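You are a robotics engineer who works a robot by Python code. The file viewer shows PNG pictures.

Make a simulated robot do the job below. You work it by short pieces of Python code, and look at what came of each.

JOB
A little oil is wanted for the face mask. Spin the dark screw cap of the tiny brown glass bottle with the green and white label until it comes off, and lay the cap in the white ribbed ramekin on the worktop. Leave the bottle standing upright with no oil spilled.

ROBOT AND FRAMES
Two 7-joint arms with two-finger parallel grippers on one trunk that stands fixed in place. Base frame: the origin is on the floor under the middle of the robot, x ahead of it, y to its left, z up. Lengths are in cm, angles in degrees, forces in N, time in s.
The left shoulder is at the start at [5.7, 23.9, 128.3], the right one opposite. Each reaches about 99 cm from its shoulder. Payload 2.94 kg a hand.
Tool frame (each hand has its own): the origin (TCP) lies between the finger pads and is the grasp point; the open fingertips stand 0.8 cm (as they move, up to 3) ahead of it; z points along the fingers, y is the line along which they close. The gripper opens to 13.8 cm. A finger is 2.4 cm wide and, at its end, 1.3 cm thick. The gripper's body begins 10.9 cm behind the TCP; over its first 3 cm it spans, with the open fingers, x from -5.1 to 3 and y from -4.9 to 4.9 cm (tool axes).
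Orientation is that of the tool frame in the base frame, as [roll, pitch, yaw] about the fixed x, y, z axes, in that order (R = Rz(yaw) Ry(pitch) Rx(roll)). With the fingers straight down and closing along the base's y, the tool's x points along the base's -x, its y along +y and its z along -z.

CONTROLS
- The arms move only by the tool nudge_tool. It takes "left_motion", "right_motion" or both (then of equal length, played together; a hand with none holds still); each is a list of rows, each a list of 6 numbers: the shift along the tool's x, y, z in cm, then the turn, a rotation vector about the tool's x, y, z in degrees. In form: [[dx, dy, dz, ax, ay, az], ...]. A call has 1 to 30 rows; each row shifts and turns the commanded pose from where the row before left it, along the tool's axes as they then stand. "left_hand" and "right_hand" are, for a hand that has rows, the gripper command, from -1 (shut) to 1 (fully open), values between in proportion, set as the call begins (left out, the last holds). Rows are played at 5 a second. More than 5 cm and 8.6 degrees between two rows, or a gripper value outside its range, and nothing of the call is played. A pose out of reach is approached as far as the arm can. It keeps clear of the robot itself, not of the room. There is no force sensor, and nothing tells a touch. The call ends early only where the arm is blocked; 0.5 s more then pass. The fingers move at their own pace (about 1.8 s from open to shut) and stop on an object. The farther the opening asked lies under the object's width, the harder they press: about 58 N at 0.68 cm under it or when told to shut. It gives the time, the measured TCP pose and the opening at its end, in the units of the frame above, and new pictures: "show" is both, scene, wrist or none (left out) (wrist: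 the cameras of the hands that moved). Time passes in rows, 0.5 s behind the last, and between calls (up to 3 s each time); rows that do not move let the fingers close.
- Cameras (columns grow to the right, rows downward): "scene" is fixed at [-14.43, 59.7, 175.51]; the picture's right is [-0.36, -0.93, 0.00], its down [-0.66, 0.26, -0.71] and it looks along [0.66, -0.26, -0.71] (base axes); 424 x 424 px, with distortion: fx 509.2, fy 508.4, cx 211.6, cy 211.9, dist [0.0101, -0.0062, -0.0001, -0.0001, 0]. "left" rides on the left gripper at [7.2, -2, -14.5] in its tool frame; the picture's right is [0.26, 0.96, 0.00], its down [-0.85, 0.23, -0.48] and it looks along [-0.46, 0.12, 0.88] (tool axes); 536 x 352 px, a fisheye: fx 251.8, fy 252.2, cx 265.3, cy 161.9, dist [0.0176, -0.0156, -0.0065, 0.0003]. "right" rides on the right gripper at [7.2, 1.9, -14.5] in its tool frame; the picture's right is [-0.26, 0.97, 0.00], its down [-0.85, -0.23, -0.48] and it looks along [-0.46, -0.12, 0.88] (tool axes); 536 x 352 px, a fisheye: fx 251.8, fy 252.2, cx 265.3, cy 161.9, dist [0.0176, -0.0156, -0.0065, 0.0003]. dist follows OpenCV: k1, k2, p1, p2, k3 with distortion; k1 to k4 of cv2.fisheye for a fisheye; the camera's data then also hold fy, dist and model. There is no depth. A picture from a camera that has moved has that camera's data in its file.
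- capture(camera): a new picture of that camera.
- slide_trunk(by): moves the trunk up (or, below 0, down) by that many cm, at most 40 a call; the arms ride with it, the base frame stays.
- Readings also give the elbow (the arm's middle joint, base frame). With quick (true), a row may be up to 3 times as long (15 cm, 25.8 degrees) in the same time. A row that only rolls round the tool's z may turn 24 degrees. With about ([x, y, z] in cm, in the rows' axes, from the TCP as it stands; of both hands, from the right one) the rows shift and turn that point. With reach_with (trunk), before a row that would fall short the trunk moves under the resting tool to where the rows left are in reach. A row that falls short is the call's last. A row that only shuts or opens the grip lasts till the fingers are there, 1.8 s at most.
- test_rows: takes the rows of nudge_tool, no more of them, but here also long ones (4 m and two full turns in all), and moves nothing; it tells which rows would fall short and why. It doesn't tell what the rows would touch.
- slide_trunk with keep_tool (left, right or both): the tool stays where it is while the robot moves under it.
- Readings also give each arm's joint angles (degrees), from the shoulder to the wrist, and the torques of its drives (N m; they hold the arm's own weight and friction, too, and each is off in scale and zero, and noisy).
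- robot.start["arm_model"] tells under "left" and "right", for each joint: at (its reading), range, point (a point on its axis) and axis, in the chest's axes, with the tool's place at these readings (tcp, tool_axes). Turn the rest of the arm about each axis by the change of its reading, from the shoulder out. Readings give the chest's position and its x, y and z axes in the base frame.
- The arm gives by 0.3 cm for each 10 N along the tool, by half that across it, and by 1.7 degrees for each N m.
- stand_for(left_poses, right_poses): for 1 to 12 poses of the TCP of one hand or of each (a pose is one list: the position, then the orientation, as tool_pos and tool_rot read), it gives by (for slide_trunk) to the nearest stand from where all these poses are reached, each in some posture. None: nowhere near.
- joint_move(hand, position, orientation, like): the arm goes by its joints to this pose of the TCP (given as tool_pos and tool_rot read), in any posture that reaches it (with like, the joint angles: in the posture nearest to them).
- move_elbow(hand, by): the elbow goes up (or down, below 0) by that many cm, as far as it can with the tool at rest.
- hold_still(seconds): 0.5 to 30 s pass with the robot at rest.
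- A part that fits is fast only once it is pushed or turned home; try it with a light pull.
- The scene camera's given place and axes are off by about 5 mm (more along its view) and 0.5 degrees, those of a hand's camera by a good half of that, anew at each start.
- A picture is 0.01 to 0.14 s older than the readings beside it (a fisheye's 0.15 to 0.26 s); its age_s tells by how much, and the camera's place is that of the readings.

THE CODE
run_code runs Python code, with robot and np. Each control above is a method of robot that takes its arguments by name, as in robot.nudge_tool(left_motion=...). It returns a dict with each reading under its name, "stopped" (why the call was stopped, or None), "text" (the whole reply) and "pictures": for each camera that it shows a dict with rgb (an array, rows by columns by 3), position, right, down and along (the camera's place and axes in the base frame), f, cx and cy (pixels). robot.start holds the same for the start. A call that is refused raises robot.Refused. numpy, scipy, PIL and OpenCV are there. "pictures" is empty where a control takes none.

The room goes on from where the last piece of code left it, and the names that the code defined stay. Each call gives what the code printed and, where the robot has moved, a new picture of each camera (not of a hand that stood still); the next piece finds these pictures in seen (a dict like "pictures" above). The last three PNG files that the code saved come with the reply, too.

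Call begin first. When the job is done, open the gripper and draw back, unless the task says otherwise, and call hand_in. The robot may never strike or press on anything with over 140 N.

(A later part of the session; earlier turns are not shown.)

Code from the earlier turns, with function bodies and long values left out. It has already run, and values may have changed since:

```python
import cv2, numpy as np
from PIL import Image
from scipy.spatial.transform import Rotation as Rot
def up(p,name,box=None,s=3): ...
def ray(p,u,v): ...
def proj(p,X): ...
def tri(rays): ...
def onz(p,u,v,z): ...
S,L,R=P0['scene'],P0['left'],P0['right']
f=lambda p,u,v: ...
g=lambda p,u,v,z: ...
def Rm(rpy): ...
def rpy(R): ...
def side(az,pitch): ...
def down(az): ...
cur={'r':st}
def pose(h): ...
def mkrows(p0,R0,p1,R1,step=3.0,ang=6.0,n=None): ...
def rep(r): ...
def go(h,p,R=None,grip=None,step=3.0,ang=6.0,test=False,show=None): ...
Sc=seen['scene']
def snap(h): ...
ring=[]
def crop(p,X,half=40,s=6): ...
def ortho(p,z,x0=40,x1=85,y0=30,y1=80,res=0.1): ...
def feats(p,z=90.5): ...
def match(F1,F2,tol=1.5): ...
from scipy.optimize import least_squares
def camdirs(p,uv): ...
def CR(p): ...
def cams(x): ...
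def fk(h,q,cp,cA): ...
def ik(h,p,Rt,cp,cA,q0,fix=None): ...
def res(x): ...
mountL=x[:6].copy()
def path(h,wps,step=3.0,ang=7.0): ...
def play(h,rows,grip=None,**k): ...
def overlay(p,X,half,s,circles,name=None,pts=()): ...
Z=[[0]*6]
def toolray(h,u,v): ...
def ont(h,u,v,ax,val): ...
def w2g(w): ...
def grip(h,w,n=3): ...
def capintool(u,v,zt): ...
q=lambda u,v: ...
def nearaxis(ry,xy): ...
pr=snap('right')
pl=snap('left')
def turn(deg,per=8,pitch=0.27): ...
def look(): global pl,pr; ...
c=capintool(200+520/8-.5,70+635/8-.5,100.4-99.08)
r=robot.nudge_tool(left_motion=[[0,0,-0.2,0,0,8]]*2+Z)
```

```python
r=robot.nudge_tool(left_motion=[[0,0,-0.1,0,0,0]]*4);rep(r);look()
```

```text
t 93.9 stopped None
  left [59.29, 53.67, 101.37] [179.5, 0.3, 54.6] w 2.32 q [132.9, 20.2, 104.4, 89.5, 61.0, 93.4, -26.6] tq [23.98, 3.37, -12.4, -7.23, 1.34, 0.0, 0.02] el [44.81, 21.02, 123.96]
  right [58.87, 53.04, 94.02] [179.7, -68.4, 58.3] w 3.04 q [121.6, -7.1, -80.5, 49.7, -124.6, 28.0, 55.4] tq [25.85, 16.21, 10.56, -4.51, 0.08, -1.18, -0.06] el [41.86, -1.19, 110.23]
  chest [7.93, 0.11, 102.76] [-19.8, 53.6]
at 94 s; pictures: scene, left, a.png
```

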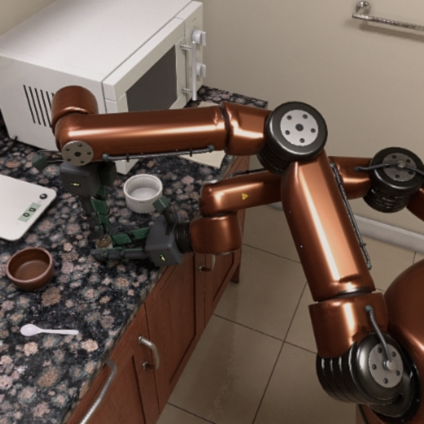

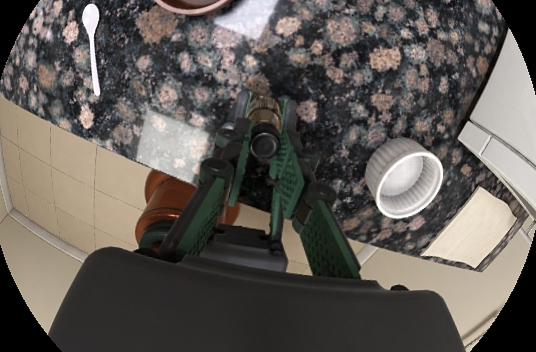

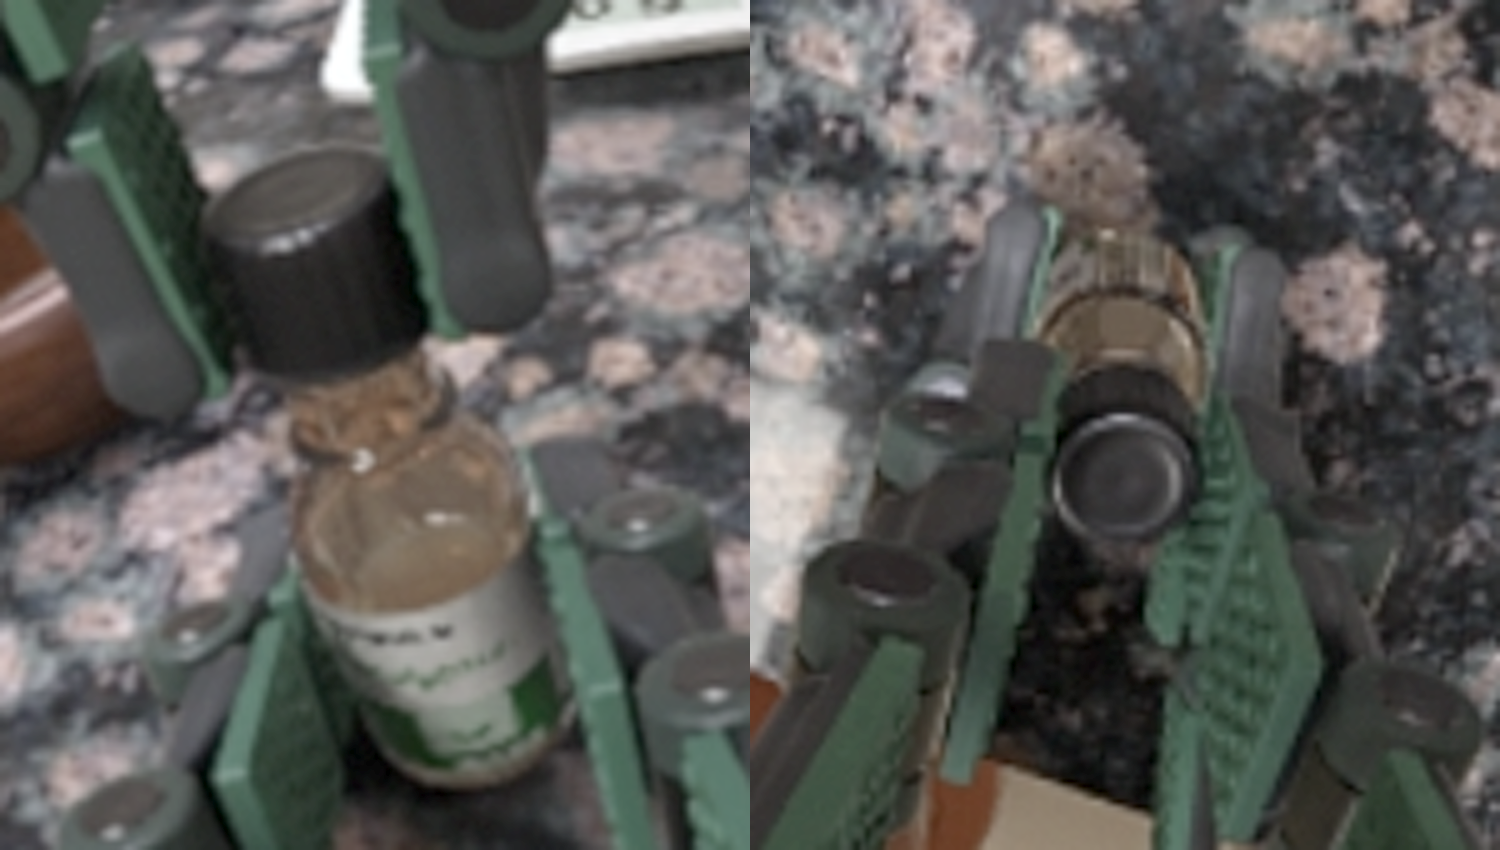

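```python
r=robot.nudge_tool(left_motion=[[0,0,-0.3,0,0,0]]*8);rep(r);look();up(pr,'b.png',(170,0,340,170),6)
```

```text
t 95.8 stopped None
  left [59.42, 53.64, 103.85] [179.5, 0.4, 54.4] w 2.32 q [134.1, 21.2, 102.8, 86.7, 59.7, 95.9, -25.6] tq [23.73, 3.15, -11.98, -7.28, 1.35, -0.02, 0.01] el [44.18, 21.59, 124.35]
  right [58.88, 53.03, 94.02] [179.7, -68.4, 58.3] w 3.04 q [121.6, -7.1, -80.5, 49.7, -124.6, 28.0, 55.4] tq [26.16, 15.88, 10.68, -4.19, 0.04, -1.15, 0.01] el [41.86, -1.19, 110.23]
  chest [7.93, 0.11, 102.76] [-19.8, 53.6]
at 96 s; pictures: scene, left, a.png, b.png
```

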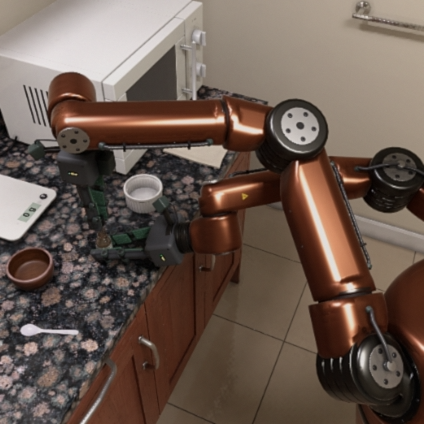

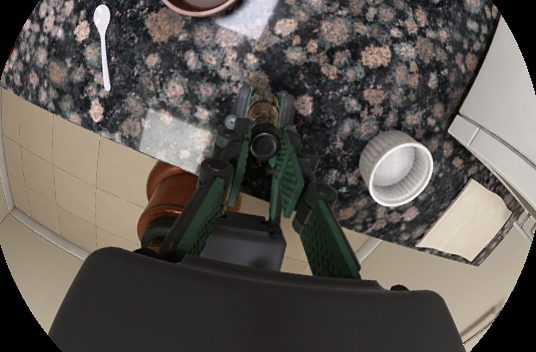

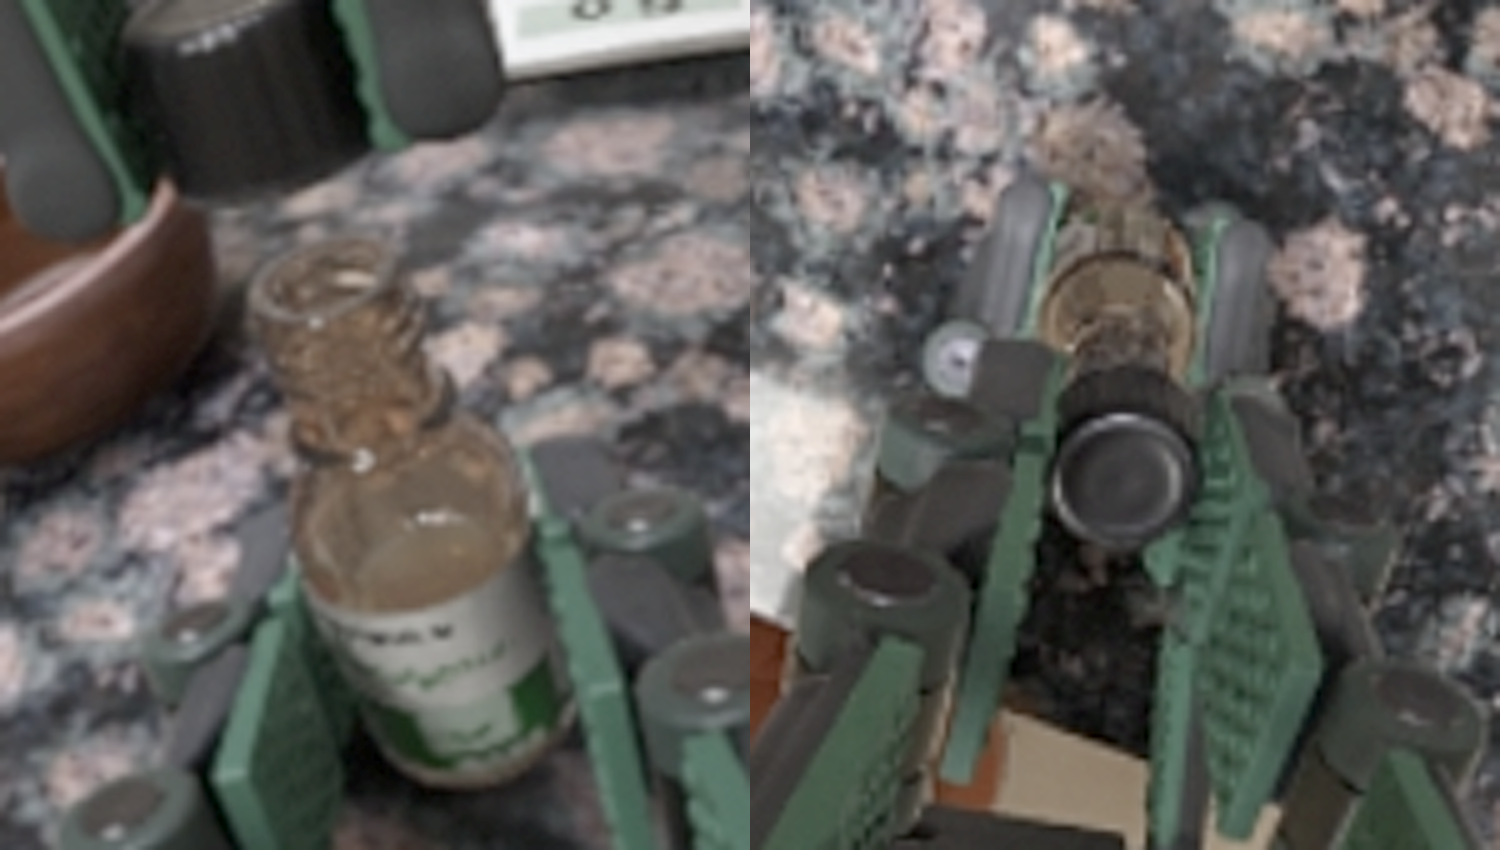

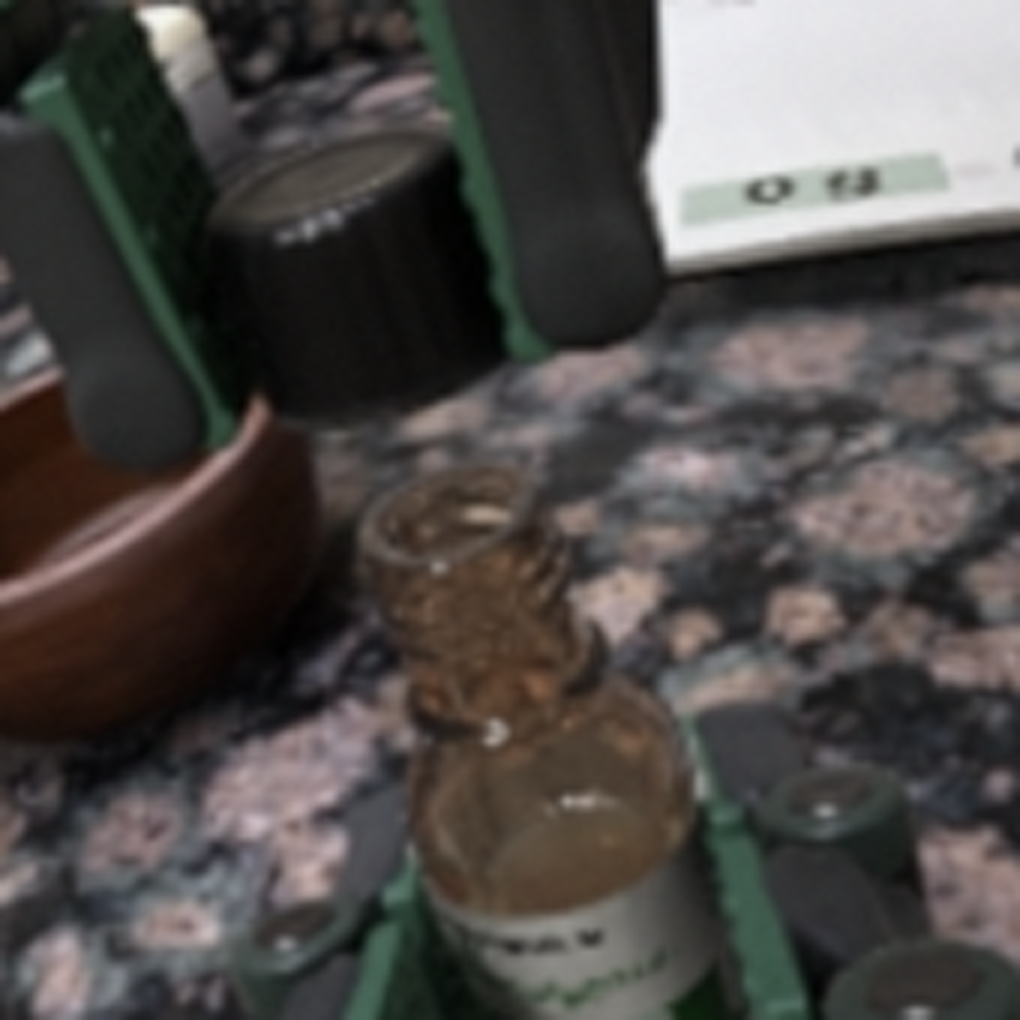

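```python
plA=pl
r=robot.nudge_tool(left_motion=[[0,0,-1,0,0,0]]*5);rep(r)
tp,tR=pose('right');d=tR.T@np.array([0,0,-0.1])
r=robot.nudge_tool(right_motion=[[float(d[0]),float(d[1]),float(d[2]),0,0,0]]*2+Z);rep(r)
grip('right',2.9);grip('right',3.5);grip('right',6.0)
look()
```

```text
t 97.2 stopped None
  left [59.4, 53.64, 109.01] [179.6, 0.3, 54.5] w 2.32 q [136.6, 23.5, 99.6, 80.2, 57.5, 101.1, -23.2] tq [23.24, 2.51, -11.11, -7.35, 1.34, -0.01, -0.01] el [42.96, 22.62, 126.61]
  right [58.87, 53.03, 94.02] [179.7, -68.4, 58.3] w 3.04 q [121.6, -7.1, -80.5, 49.7, -124.6, 28.0, 55.4] tq [25.93, 16.06, 10.65, -4.07, 0.05, -1.12, 0.05] el [41.86, -1.19, 110.23]
  chest [7.93, 0.11, 102.76] [-19.2, 54.2]
t 97.9 stopped None
  left [59.37, 53.63, 109.05] [179.6, 0.3, 54.5] w 2.32 q [136.6, 23.5, 99.6, 80.2, 57.5, 101.1, -23.2] tq [22.34, 1.64, -10.87, -6.9, 1.35, -0.17, -0.02] el [42.96, 22.62, 126.61]
  right [58.87, 53.02, 94.01] [179.8, -68.5, 58.2] w 3.04 q [121.5, -7.1, -80.5, 49.7, -124.9, 27.9, 55.6] tq [23.31, 14.86, 8.6, -2.98, 0.16, -0.32, -0.03] el [41.96, -1.3, 110.11]
  chest [7.9, 0.09, 102.77] [-19.8, 53.6]
t 98.7 stopped None
  left [59.41, 53.62, 109.03] [179.6, 0.3, 54.5] w 2.32 q [136.6, 23.5, 99.6, 80.2, 57.5, 101.1, -23.2] tq [23.02, 1.95, -11.04, -6.7, 1.38, -0.13, -0.01] el [42.96, 22.62, 126.61]
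  right [58.92, 52.99, 93.62] [179.7, -68.3, 58.3] w 3.04 q [121.4, -7.1, -80.6, 49.7, -124.6, 27.9, 55.3] tq [25.47, 15.99, 10.3, -3.48, -0.05, -0.98, 0.0] el [41.83, -1.47, 110.18]
  chest [7.93, 0.1, 102.76] [-19.8, 53.6]
t 99.7 stopped None
  left [59.4, 53.64, 109.01] [179.6, 0.3, 54.5] w 2.32 q [136.6, 23.5, 99.6, 80.2, 57.5, 101.1, -23.2] tq [23.02, 2.41, -11.23, -6.97, 1.35, -0.13, -0.03] el [42.96, 22.62, 126.61]
  right [59.05, 53.03, 93.58] [179.8, -68.3, 58.3] w 3.48 q [121.4, -7.3, -80.5, 49.3, -124.1, 27.8, 54.7] tq [25.36, 16.66, 10.06, -3.93, 0.04, -1.19, -0.03] el [41.72, -1.21, 110.1]
  chest [7.93, 0.11, 102.76] [-19.8, 53.6]
t 100.9 stopped None
  left [59.4, 53.64, 109.01] [179.6, 0.3, 54.5] w 2.32 q [136.6, 23.5, 99.6, 80.2, 57.5, 101.1, -23.2] tq [22.94, 1.81, -10.97, -6.92, 1.39, -0.09, -0.03] el [42.96, 22.62, 126.61]
  right [59.04, 53.03, 93.6] [179.8, -68.2, 58.2] w 6.04 q [121.4, -7.3, -80.5, 49.2, -123.9, 27.9, 54.6] tq [25.6, 16.1, 10.43, -4.05, 0.0, -1.16, 0.03] el [41.72, -1.21, 110.1]
  chest [7.93, 0.11, 102.76] [-19.8, 53.6]
at 101 s; pictures: scene, right, left, a.png
```

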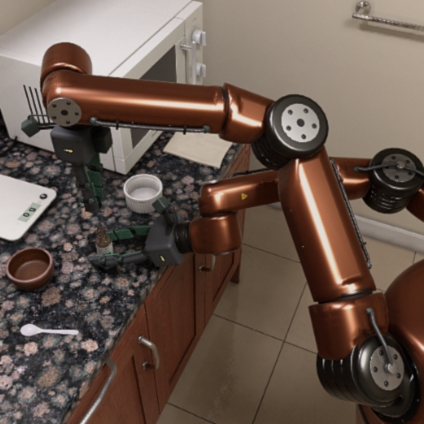

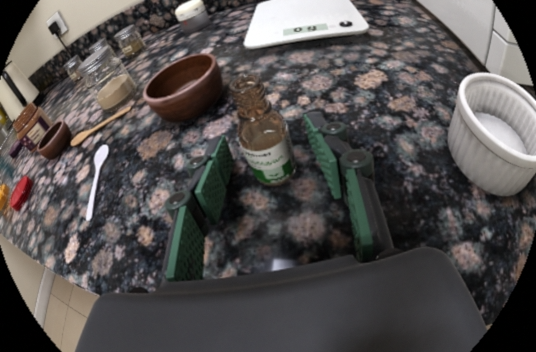

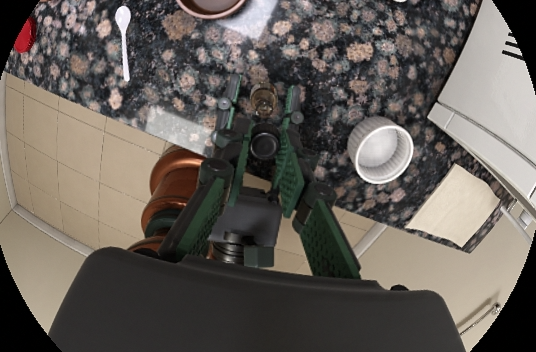

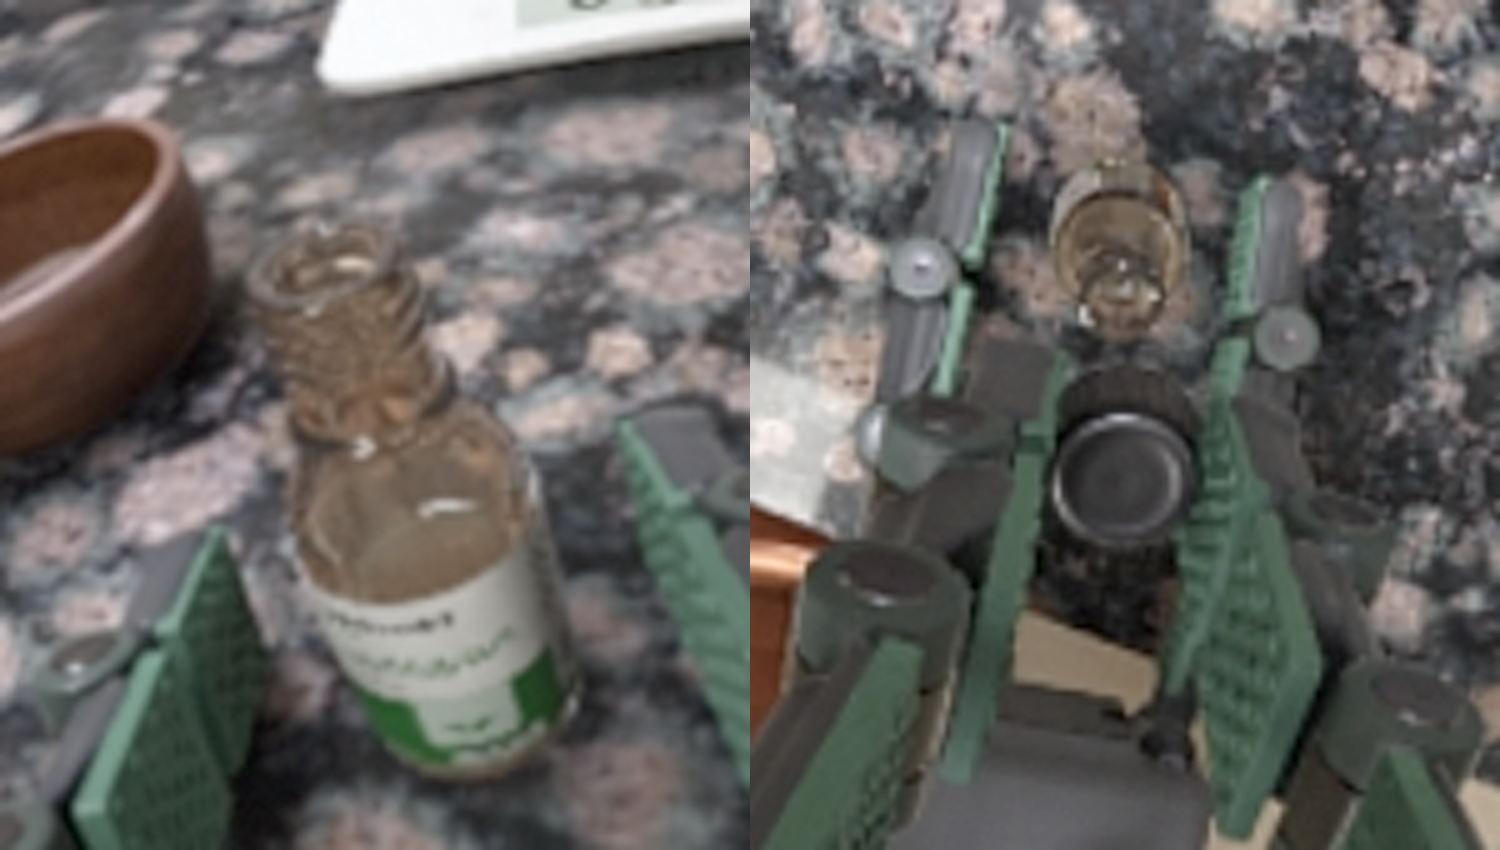

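```python
r=robot.nudge_tool(right_motion=[[0,0,-1.0,0,0,0]]*8);rep(r)
cur['r']=robot.hold_still(seconds=0.5);prA=snap('right')
rows=path('right',[([49,33,97],side(58,30)),([52,5,97],side(58,45))])
print(robot.test_rows(right_motion=rows)['text'])
```

```text
t 103.1 stopped None
  left [59.4, 53.63, 109.01] [179.6, 0.3, 54.5] w 2.32 q [136.6, 23.5, 99.6, 80.2, 57.5, 101.1, -23.2] tq [22.98, 1.57, -11.19, -7.13, 1.37, -0.1, -0.01] el [42.96, 22.62, 126.61]
  right [54.97, 46.65, 96.54] [179.9, -68.3, 58.2] w 5.99 q [121.9, 5.0, -77.5, 74.6, -134.8, 39.4, 68.9] tq [25.74, 14.97, 12.71, -3.85, -0.32, -0.74, 0.0] el [44.89, -7.8, 113.4]
  chest [7.93, 0.1, 102.76] [-19.2, 54.2]
every row is in reach
at 104 s; pictures: scene, right
```

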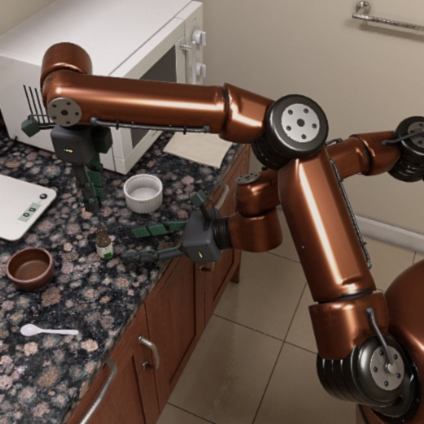

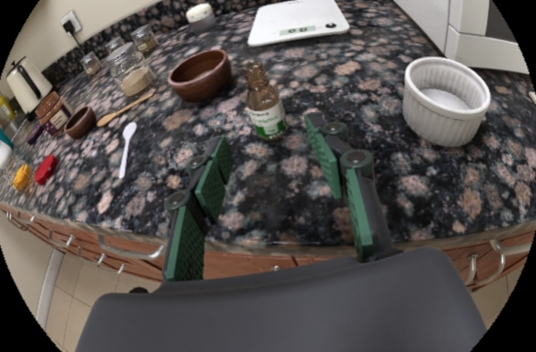

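```python
def fixL(p):
    p=dict(p);Rc=CR(p)@Rot.from_rotvec(np.radians(mountL[3:])).as_matrix();p['right'],p['down'],p['along']=Rc.T;p['position']=p['position']+p['tR']@mountL[:3];return p
RM=np.array([72.9,42.5,95.3])
ims=[]
for p_,hf,s_ in [(fixL(pl),50,6),(prA,60,5),(fixL(ring[3]),50,6),(Sc,30,10)]:
    im,o=overlay(p_,RM-[0,0,2],hf,s_,[(RM,4.2,(255,0,0)),([RM[0],RM[1],90.7],3.9,(255,255,0))]);ims.append(im);print(o)
Image.fromarray(np.vstack([np.hstack(ims[:2]),np.hstack(ims[2:])])).save('a.png')
r=cur['r'];cp=np.array(r['chest position']);cA=r['chest axes']
for q3 in [130,115,100]:
    q,e=ik('left',np.array([72.9,42.5,94.5]),down(55),cp,cA,np.array(r['left_joint angles']),fix=(2,q3))
    print(q.round(),round(e,2),fk('left',q,cp,cA)[2][3].round())
for P_,R_ in [([49,33,97],side(58,25)),([46,18,97],side(58,25)),([45,10,95],side(58,30))]:
    q,e=ik('right',np.array(P_),R_,cp,cA,np.array(r['right_joint angles']))
    print(q.round(),round(e,2),fk('right',q,cp,cA)[2][[3,5]].round().tolist())
```

```text
(331, 92)
(376, 32)
(330, -48)
(115, 165)
[135.  20. 130.  73.  54.  81.   2.] 0.0 [ 45.  21. 124.]
[127.  13. 115.  75.  68.  91.  -4.] 0.0 [ 47.  18. 119.]
[118.  10. 100.  76.  81. 101.  -7.] 0.0 [ 48.  17. 113.]
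[ 120.   23.  -75.  107. -136.   52.   78.] 0.0 [[48.0, -19.0, 117.0], [37.0, 13.0, 108.0]]
[ 115.   44.  -72.  133. -136.   56.   81.] 0.0 [[47.0, -33.0, 117.0], [34.0, -2.0, 108.0]]
[ 117.   57.  -76.  141. -129.   49.   77.] 0.0 [[43.0, -40.0, 119.0], [33.0, -9.0, 108.0]]
at 104 s; pictures: a.png
```

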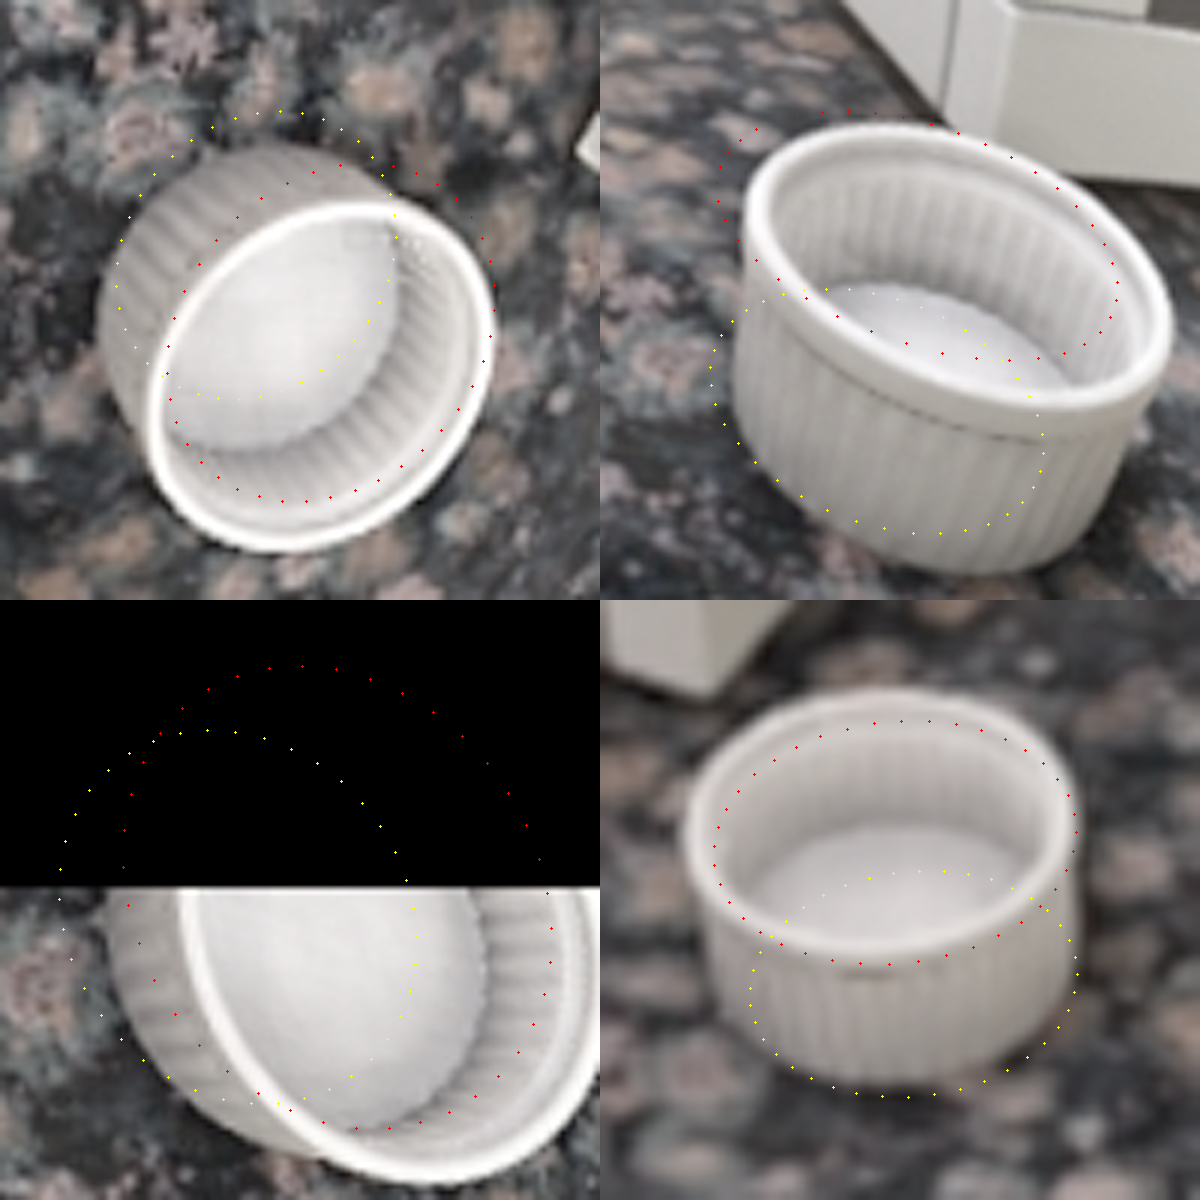

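```python
A1=(fixL(pl),(331,92),6);A2=(prA,(376,32),5);A3=(fixL(ring[3]),(330,-48),6)
def rays(A,pts): return [ray(A[0],A[1][0]+(u+.5)/A[2]-.5,A[1][1]+(v+.5)/A[2]-.5) for u,v in pts]
rim=rays(A1,[(147,410),(200,278),(300,210),(375,199),(460,240),(494,335),(440,475),(285,552),(180,503)])+rays(A2,[(145,220),(190,145),(290,124),(420,160),(530,240),(572,325),(530,392),(460,410),(320,380),(200,310)])+rays(A3,[(180,295),(215,410),(300,525),(440,585),(560,540)])
flo=rays(A1,[(170,432),(230,451),(310,430),(380,355),(399,280),(390,225)])+rays(A3,[(483,360),(465,450),(400,518),(340,528),(467,295)])+rays(A2,[(230,293),(300,284),(400,320),(465,378)])
def rr(x):
    e=[]
    for L_,z,rad in [(rim,x[2],x[3]),(flo,x[4],x[5])]:
        for o,d in L_:
            w=o+d*(z-o[2])/d[2];e.append((np.linalg.norm(w[:2]-x[:2])-rad)*abs(d[2]))
    return e
s=least_squares(rr,[72.3,42,95.4,4.4,91.3,3.7]);print(s.x.round(2),np.std(s.fun));RK=s.x
print('microwave corner',onz(pl,430,122,92),onz(Sc,126,174,91.5))
r=play('right',path('right',[([50,36,97],side(58,25)),([47,18,96],side(58,25))]))
r=robot.move_elbow(hand='left',by=5);rep(r)
```

```text
[72.54 41.36 95.37  4.48 91.64  3.81] 0.09480068430085381
microwave corner [82.05 42.32 92.  ] [83.89 44.42 91.5 ]
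t 106.3 stopped None
  left [59.37, 53.62, 109.01] [179.7, 0.3, 54.5] w 2.32 q [136.9, 23.6, 99.1, 80.0, 57.5, 101.6, -23.4] tq [23.62, 2.26, -11.07, -7.57, 1.36, 0.05, 0.01] el [43.0, 22.75, 126.46]
  right [47.02, 17.98, 96.04] [179.6, -65.3, 58.6] w 6.05 q [115.2, 44.5, -73.8, 132.2, -137.5, 54.1, 80.9] tq [22.84, 7.59, 11.24, -4.68, -0.61, -0.33, -0.08] el [47.05, -33.37, 116.31]
  chest [8.02, 0.04, 102.44] [-19.2, 54.2]
t 107.5 stopped None
  left [59.46, 53.53, 109.01] [179.6, 0.3, 54.5] w 2.32 q [147.7, 28.4, 112.3, 77.7, 44.4, 92.3, -15.1] tq [21.53, 0.05, -8.8, -10.13, 1.29, -0.19, 0.03] el [38.99, 24.64, 131.18]
  right [47.04, 17.95, 96.07] [179.6, -65.3, 58.5] w 5.98 q [116.8, 44.7, -74.3, 132.2, -136.9, 53.8, 81.6] tq [23.02, 7.56, 11.72, -4.59, -0.59, -0.38, -0.04] el [46.93, -32.99, 116.63]
  chest [8.15, 0.16, 102.14] [-19.2, 54.2]
at 107 s; pictures: scene, right
```

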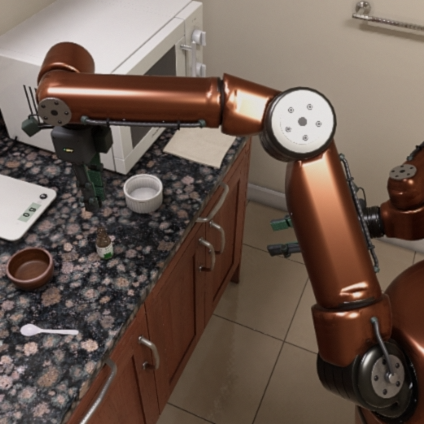

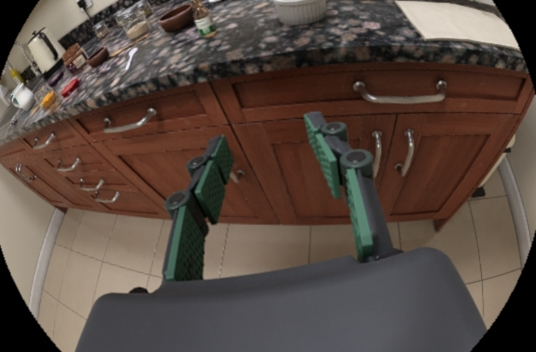

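```python
Sn=seen['scene']
up(Sn,'a.png',(0,0,240,240),5)
r=cur['r'];o=fk('left',r['left_joint angles'],np.array(r['chest position']),r['chest axes']);print(o[2].round(1))
zw=o[2][5][2]
print('near plate',onz(Sn,55,110,zw),'far end',onz(Sn,64,60,zw))
print('top corner',tri([ray(Sc,103,83),f(R,1270,555)]))
print('bottom corner',tri([ray(Sn,126,174),ray(fixL(pl),428,119),ray(prA,376+(950-600)/5,32+150/5)]))
up(pl,'b.png',(330,0,536,260),4)
```

```text
[[ 10.1  17.6 101.7]
 [ 12.1  23.8 105.2]
 [ 20.   23.2 113.2]
 [ 39.   24.7 131.4]
 [ 44.9  34.2 134. ]
 [ 59.2  53.9 134.9]
 [ 59.2  53.9 129.4]]
near plate [ 50.14  58.12 134.86] far end [ 63.88  54.49 134.86]
top corner (array([ 83.98,  46.18, 116.91]), [0.69, 0.69])
bottom corner (array([81.06, 44.25, 93.34]), [0.72, 0.57, 0.6])
at 107 s; pictures: a.png, b.png
```

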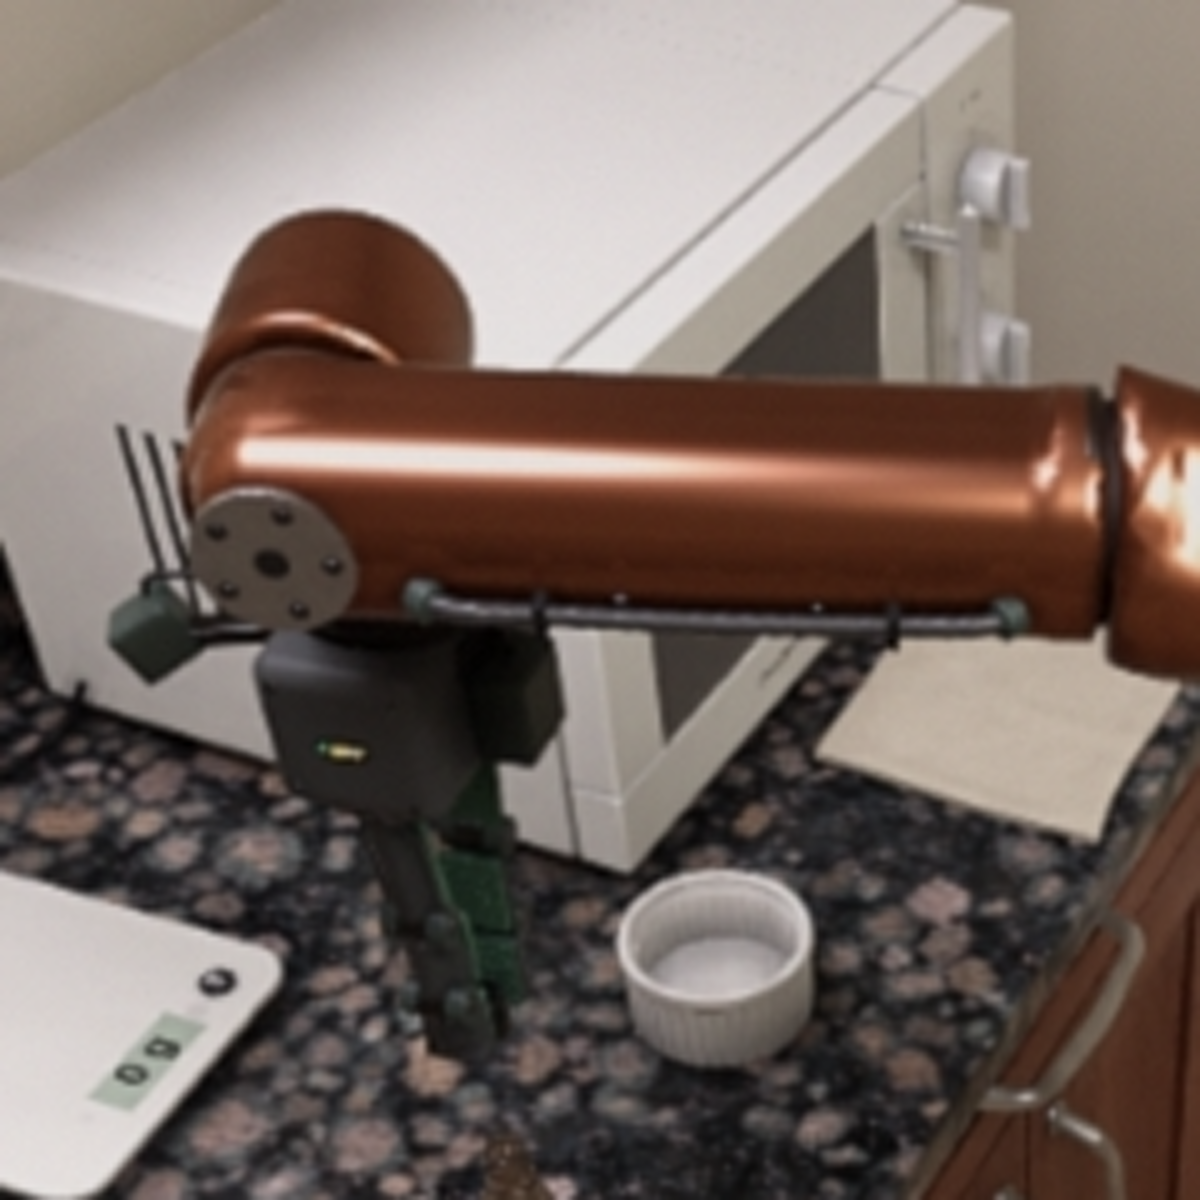

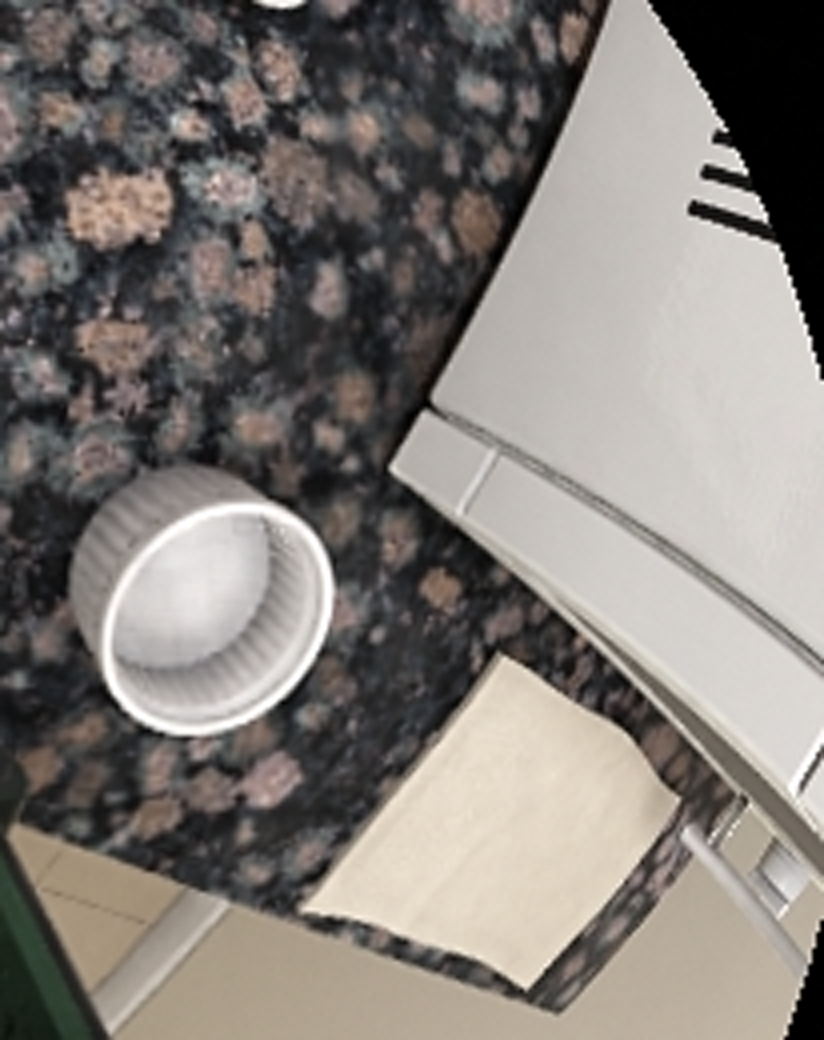

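```python
rows=path('left',[([62,50,109],down(100)),([72.4,41.4,109],down(100))],step=2.0)
print(robot.test_rows(left_motion=rows)['text'])
r=play('left',rows)
r=go('left',[72.5,41.36,101.5],down(100),step=1.5)
cur['r']=robot.hold_still(seconds=0.5);rep(cur['r'])
pl=snap('left')
overlay(fixL(pl),[RK[0],RK[1],94],80,7,[(RK[:3],RK[3],(255,0,0)),([RK[0],RK[1],RK[4]],RK[5],(0,0,255))],'a.png')[1]
```

```text
every row is in reach
t 111.6 stopped None
  left [72.39, 41.72, 108.89] [-179.9, 0.0, 100.2] w 2.32 q [135.0, 21.5, 108.4, 57.1, 62.3, 105.3, 48.8] tq [26.73, 5.08, -9.12, -5.91, 1.41, -0.06, 0.01] el [44.47, 21.98, 124.22]
  right [47.06, 17.96, 96.05] [179.6, -65.3, 58.5] w 5.98 q [116.7, 44.7, -74.4, 132.2, -137.0, 53.8, 81.6] tq [22.05, 7.97, 11.33, -4.34, -0.69, -0.41, 0.01] el [46.93, -32.99, 116.63]
  chest [8.14, 0.18, 102.19] [-19.2, 54.2]
t 113.0 stopped None
  left [72.5, 41.44, 101.41] [-179.9, -0.1, 100.1] w 2.32 q [133.2, 15.8, 112.3, 69.4, 63.1, 97.1, 44.4] tq [27.21, 5.34, -10.71, -5.91, 1.37, -0.2, -0.04] el [45.32, 18.25, 121.48]
  right [47.06, 17.98, 96.05] [179.6, -65.3, 58.5] w 5.98 q [117.3, 44.9, -74.1, 132.2, -136.4, 53.9, 81.5] tq [21.49, 7.03, 11.46, -4.68, -0.76, -0.48, -0.02] el [46.86, -33.0, 116.5]
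  chest [8.34, 0.02, 101.77] [-19.2, 54.2]
t 113.5 stopped None
  left [72.48, 41.41, 101.43] [-179.9, -0.1, 100.1] w 2.32 q [133.2, 15.8, 112.3, 69.4, 63.1, 97.2, 44.4] tq [27.2, 5.95, -10.72, -6.1, 1.35, -0.05, -0.02] el [45.32, 18.25, 121.48]
  right [47.03, 17.98, 96.05] [179.6, -65.3, 58.5] w 5.98 q [117.3, 44.9, -74.1, 132.2, -136.4, 53.9, 81.5] tq [21.66, 6.99, 11.18, -4.56, -0.7, -0.46, -0.01] el [46.86, -33.0, 116.5]
  chest [8.32, 0.01, 101.77] [-19.2, 54.2]
at 114 s; pictures: scene, left, a.png
```

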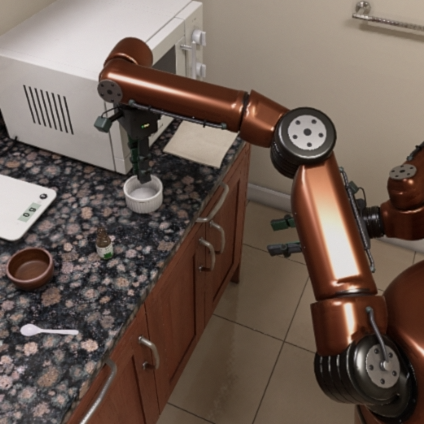

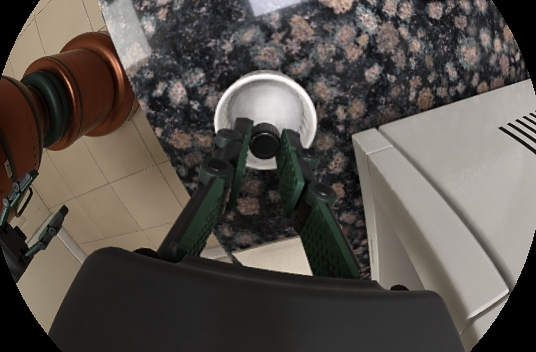

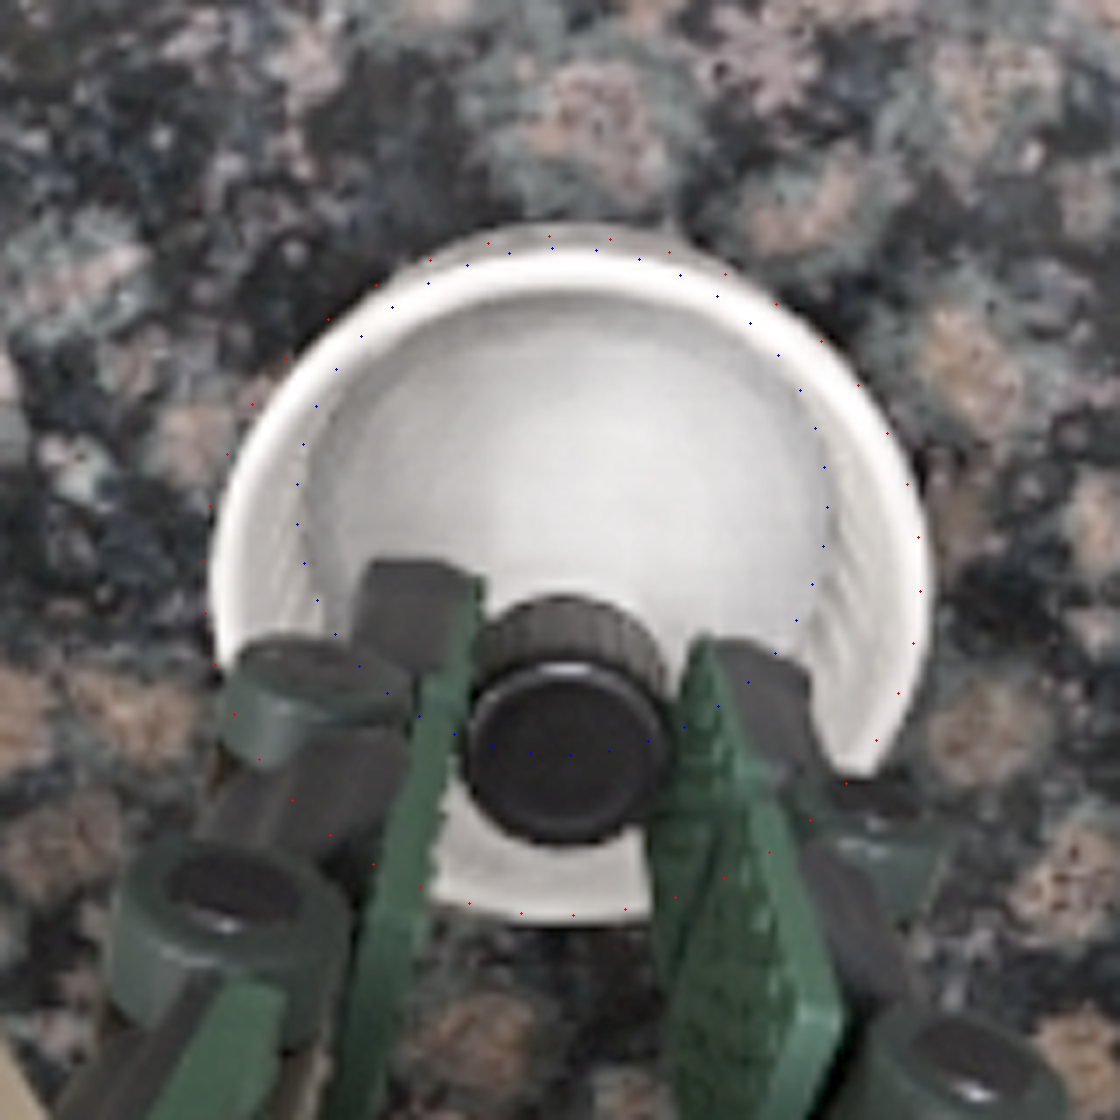

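```python
r=go('left',[72.62,41.28,96.0],down(100),step=1.0)
cur['r']=robot.hold_still(seconds=0.5);rep(cur['r'])
def tq(n=3):
    T=[]
    for i in range(n):
        r=robot.hold_still(seconds=0.5);T.append(r['left_joint torques'])
    cur['r']=r;return np.mean(T,0)
t0=tq();print(t0.round(2))
for i in range(8):
    r=robot.nudge_tool(left_motion=[[0,0,0.2,0,0,0]]+Z);cur['r']=r
    t=tq(2);print(cur['r']['left_tool_pos'],(t-t0).round(2))
    if t[0]-t0[0]<-1.5: break
pl=snap('left');up(pl,'a.png',(170,50,360,240),6)
```

```text
t 115.2 stopped None
  left [72.67, 41.31, 96.26] [-179.9, 0.1, 100.2] w 2.32 q [130.3, 12.8, 114.4, 75.2, 66.0, 92.4, 42.1] tq [27.14, 5.95, -11.41, -5.46, 1.42, -0.21, -0.09] el [46.09, 16.81, 119.54]
  right [47.03, 17.98, 96.05] [179.6, -65.3, 58.5] w 6.02 q [117.3, 44.9, -74.1, 132.2, -136.4, 53.9, 81.5] tq [22.03, 7.18, 11.41, -4.69, -0.68, -0.45, 0.02] el [46.86, -33.0, 116.5]
  chest [8.32, 0.01, 101.77] [-19.2, 54.2]
t 115.7 stopped None
  left [72.66, 41.3, 96.24] [-179.9, 0.0, 100.2] w 2.32 q [130.3, 12.7, 114.4, 75.2, 65.9, 92.4, 42.1] tq [27.59, 6.13, -11.48, -5.92, 1.37, -0.08, -0.06] el [46.09, 16.81, 119.54]
  right [47.03, 17.97, 96.05] [179.6, -65.3, 58.5] w 6.02 q [117.3, 44.9, -74.1, 132.2, -136.4, 53.9, 81.5] tq [22.1, 7.32, 11.56, -4.5, -0.65, -0.44, 0.0] el [46.86, -33.0, 116.5]
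  chest [8.32, 0.01, 101.77] [-19.2, 54.2]
[ 27.77   6.27 -11.71  -5.7    1.35  -0.11  -0.04]
[72.68, 41.29, 95.87] [-0.12 -0.11 -0.03 -0.01  0.    0.02  0.01]
[72.58, 41.23, 95.69] [-0.16 -0.09 -0.07 -0.03  0.01  0.06  0.  ]
[72.62, 41.2, 95.35] [ 0.09  0.09 -0.14  0.15  0.02  0.03 -0.02]
[72.69, 41.21, 95.37] [-0.04 -0.05 -0.02  0.05 -0.    0.01  0.01]
[72.76, 41.22, 95.02] [ 0.22  0.09 -0.21  0.01 -0.01  0.02  0.  ]
[72.65, 41.14, 94.94] [-0.23 -0.01 -0.02  0.12 -0.01  0.04 -0.01]
[72.65, 41.14, 94.94] [-2.59 -0.44  1.62  0.75 -0.08 -0.17  0.01]
at 129 s; pictures: scene, left, a.png
```

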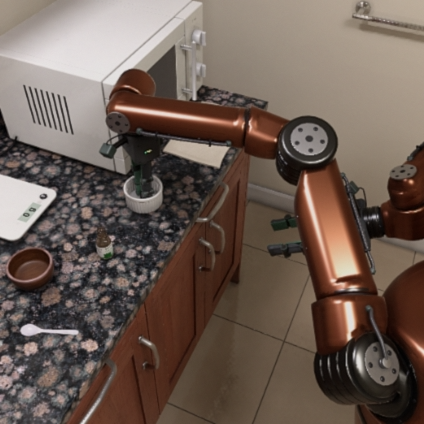

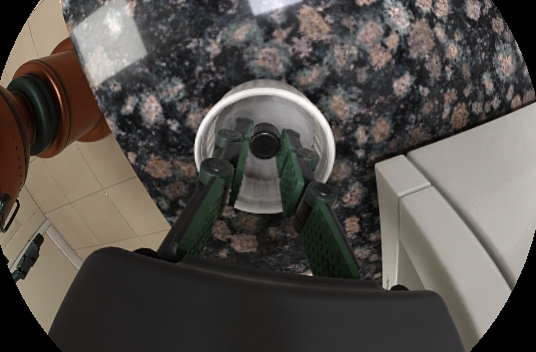

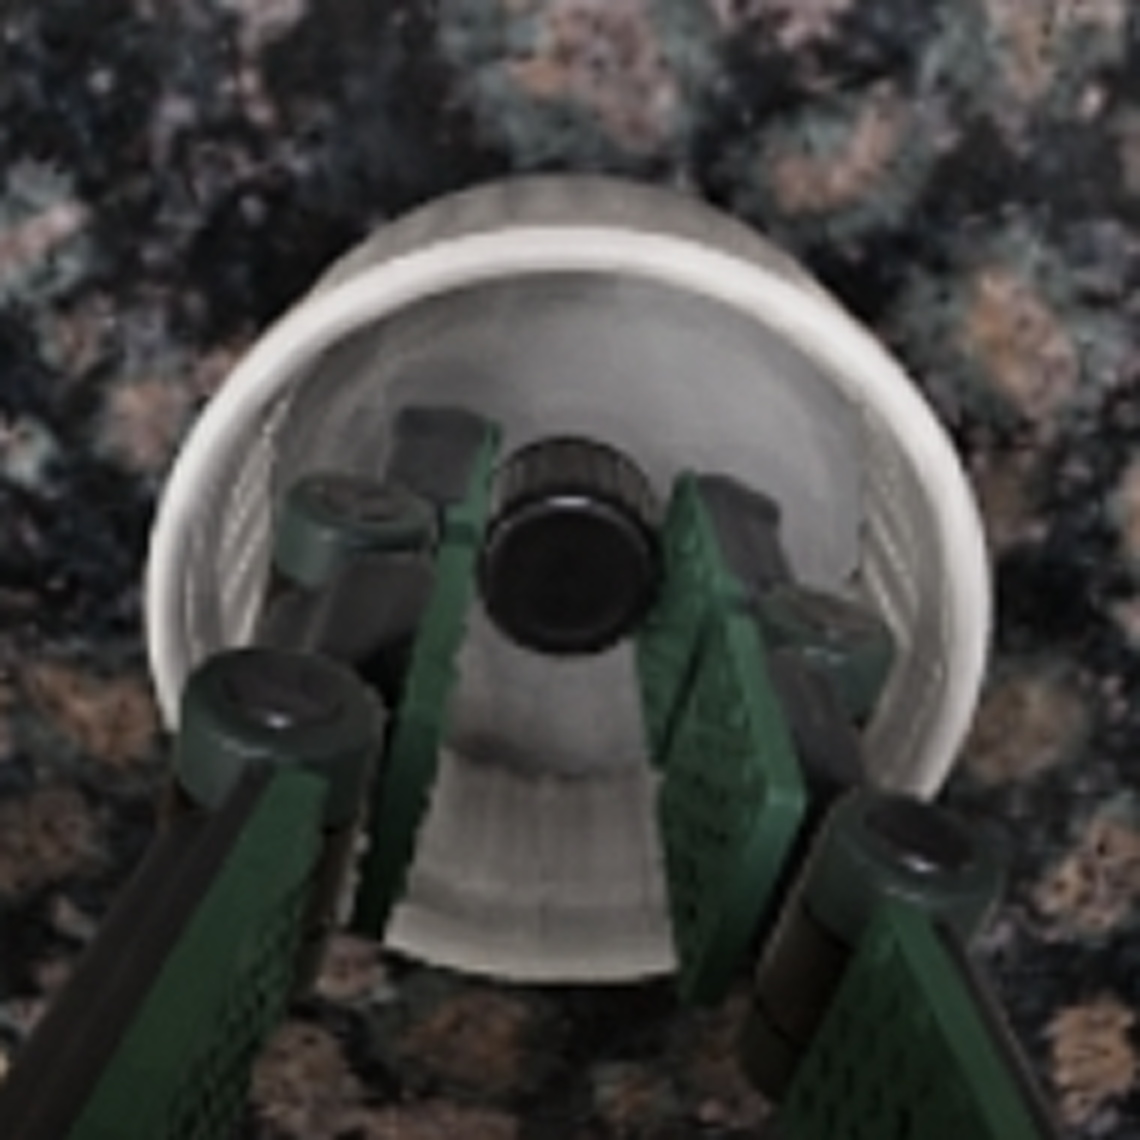

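```python
r=robot.nudge_tool(left_motion=[[0,0,-0.15,0,0,0]]+Z);rep(r)
grip('left',3.0,4)
pl=snap('left');up(pl,'b.png',(170,50,360,240),5)
r=robot.nudge_tool(left_motion=[[0,0,-0.5,0,0,0]]*4+[[0,0,-1.5,0,0,0]]*6);rep(r)
pl=snap('left');up(pl,'a.png',(190,30,340,180),6)
```

```text
t 129.1 stopped None
  left [72.67, 41.14, 94.94] [-179.8, -0.1, 100.3] w 2.32 q [129.5, 12.2, 114.9, 76.2, 66.7, 91.4, 41.6] tq [27.09, 6.42, -11.15, -5.76, 1.39, -0.16, 0.02] el [46.71, 16.66, 118.52]
  right [47.11, 18.09, 96.08] [179.6, -65.2, 58.6] w 6.0 q [117.3, 44.9, -74.1, 132.2, -136.4, 53.9, 81.5] tq [22.57, 7.51, 11.51, -4.61, -0.57, -0.39, -0.03] el [46.86, -33.0, 116.5]
  chest [8.18, 0.02, 101.7] [-19.2, 54.2]
t 130.3 stopped None
  left [72.73, 41.31, 94.83] [-179.8, -0.1, 100.3] w 3.0 q [129.4, 12.3, 114.9, 76.1, 66.7, 91.4, 41.7] tq [27.83, 6.33, -11.62, -5.58, 1.37, -0.1, -0.05] el [46.9, 16.98, 118.25]
  right [47.13, 18.1, 96.09] [179.6, -65.2, 58.6] w 6.04 q [117.3, 44.9, -74.1, 132.2, -136.4, 53.9, 81.5] tq [21.4, 7.21, 11.81, -4.86, -0.66, -0.37, -0.03] el [46.86, -33.0, 116.5]
  chest [8.19, 0.03, 101.7] [-19.2, 54.2]
t 132.8 stopped None
  left [72.7, 41.28, 105.79] [-179.7, -0.1, 100.3] w 3.01 q [132.8, 18.2, 109.5, 62.6, 63.7, 102.0, 47.1] tq [27.91, 5.75, -9.91, -5.84, 1.36, 0.04, -0.01] el [44.98, 19.92, 123.25]
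  right [47.11, 18.11, 96.08] [179.6, -65.2, 58.6] w 6.04 q [115.8, 44.4, -74.8, 132.1, -138.1, 53.7, 81.8] tq [22.11, 7.11, 11.33, -4.26, -0.63, -0.38, -0.02] el [46.87, -33.03, 116.85]
  chest [7.96, 0.04, 102.6] [-19.2, 54.2]
at 133 s; pictures: scene, left, b.png, a.png
```

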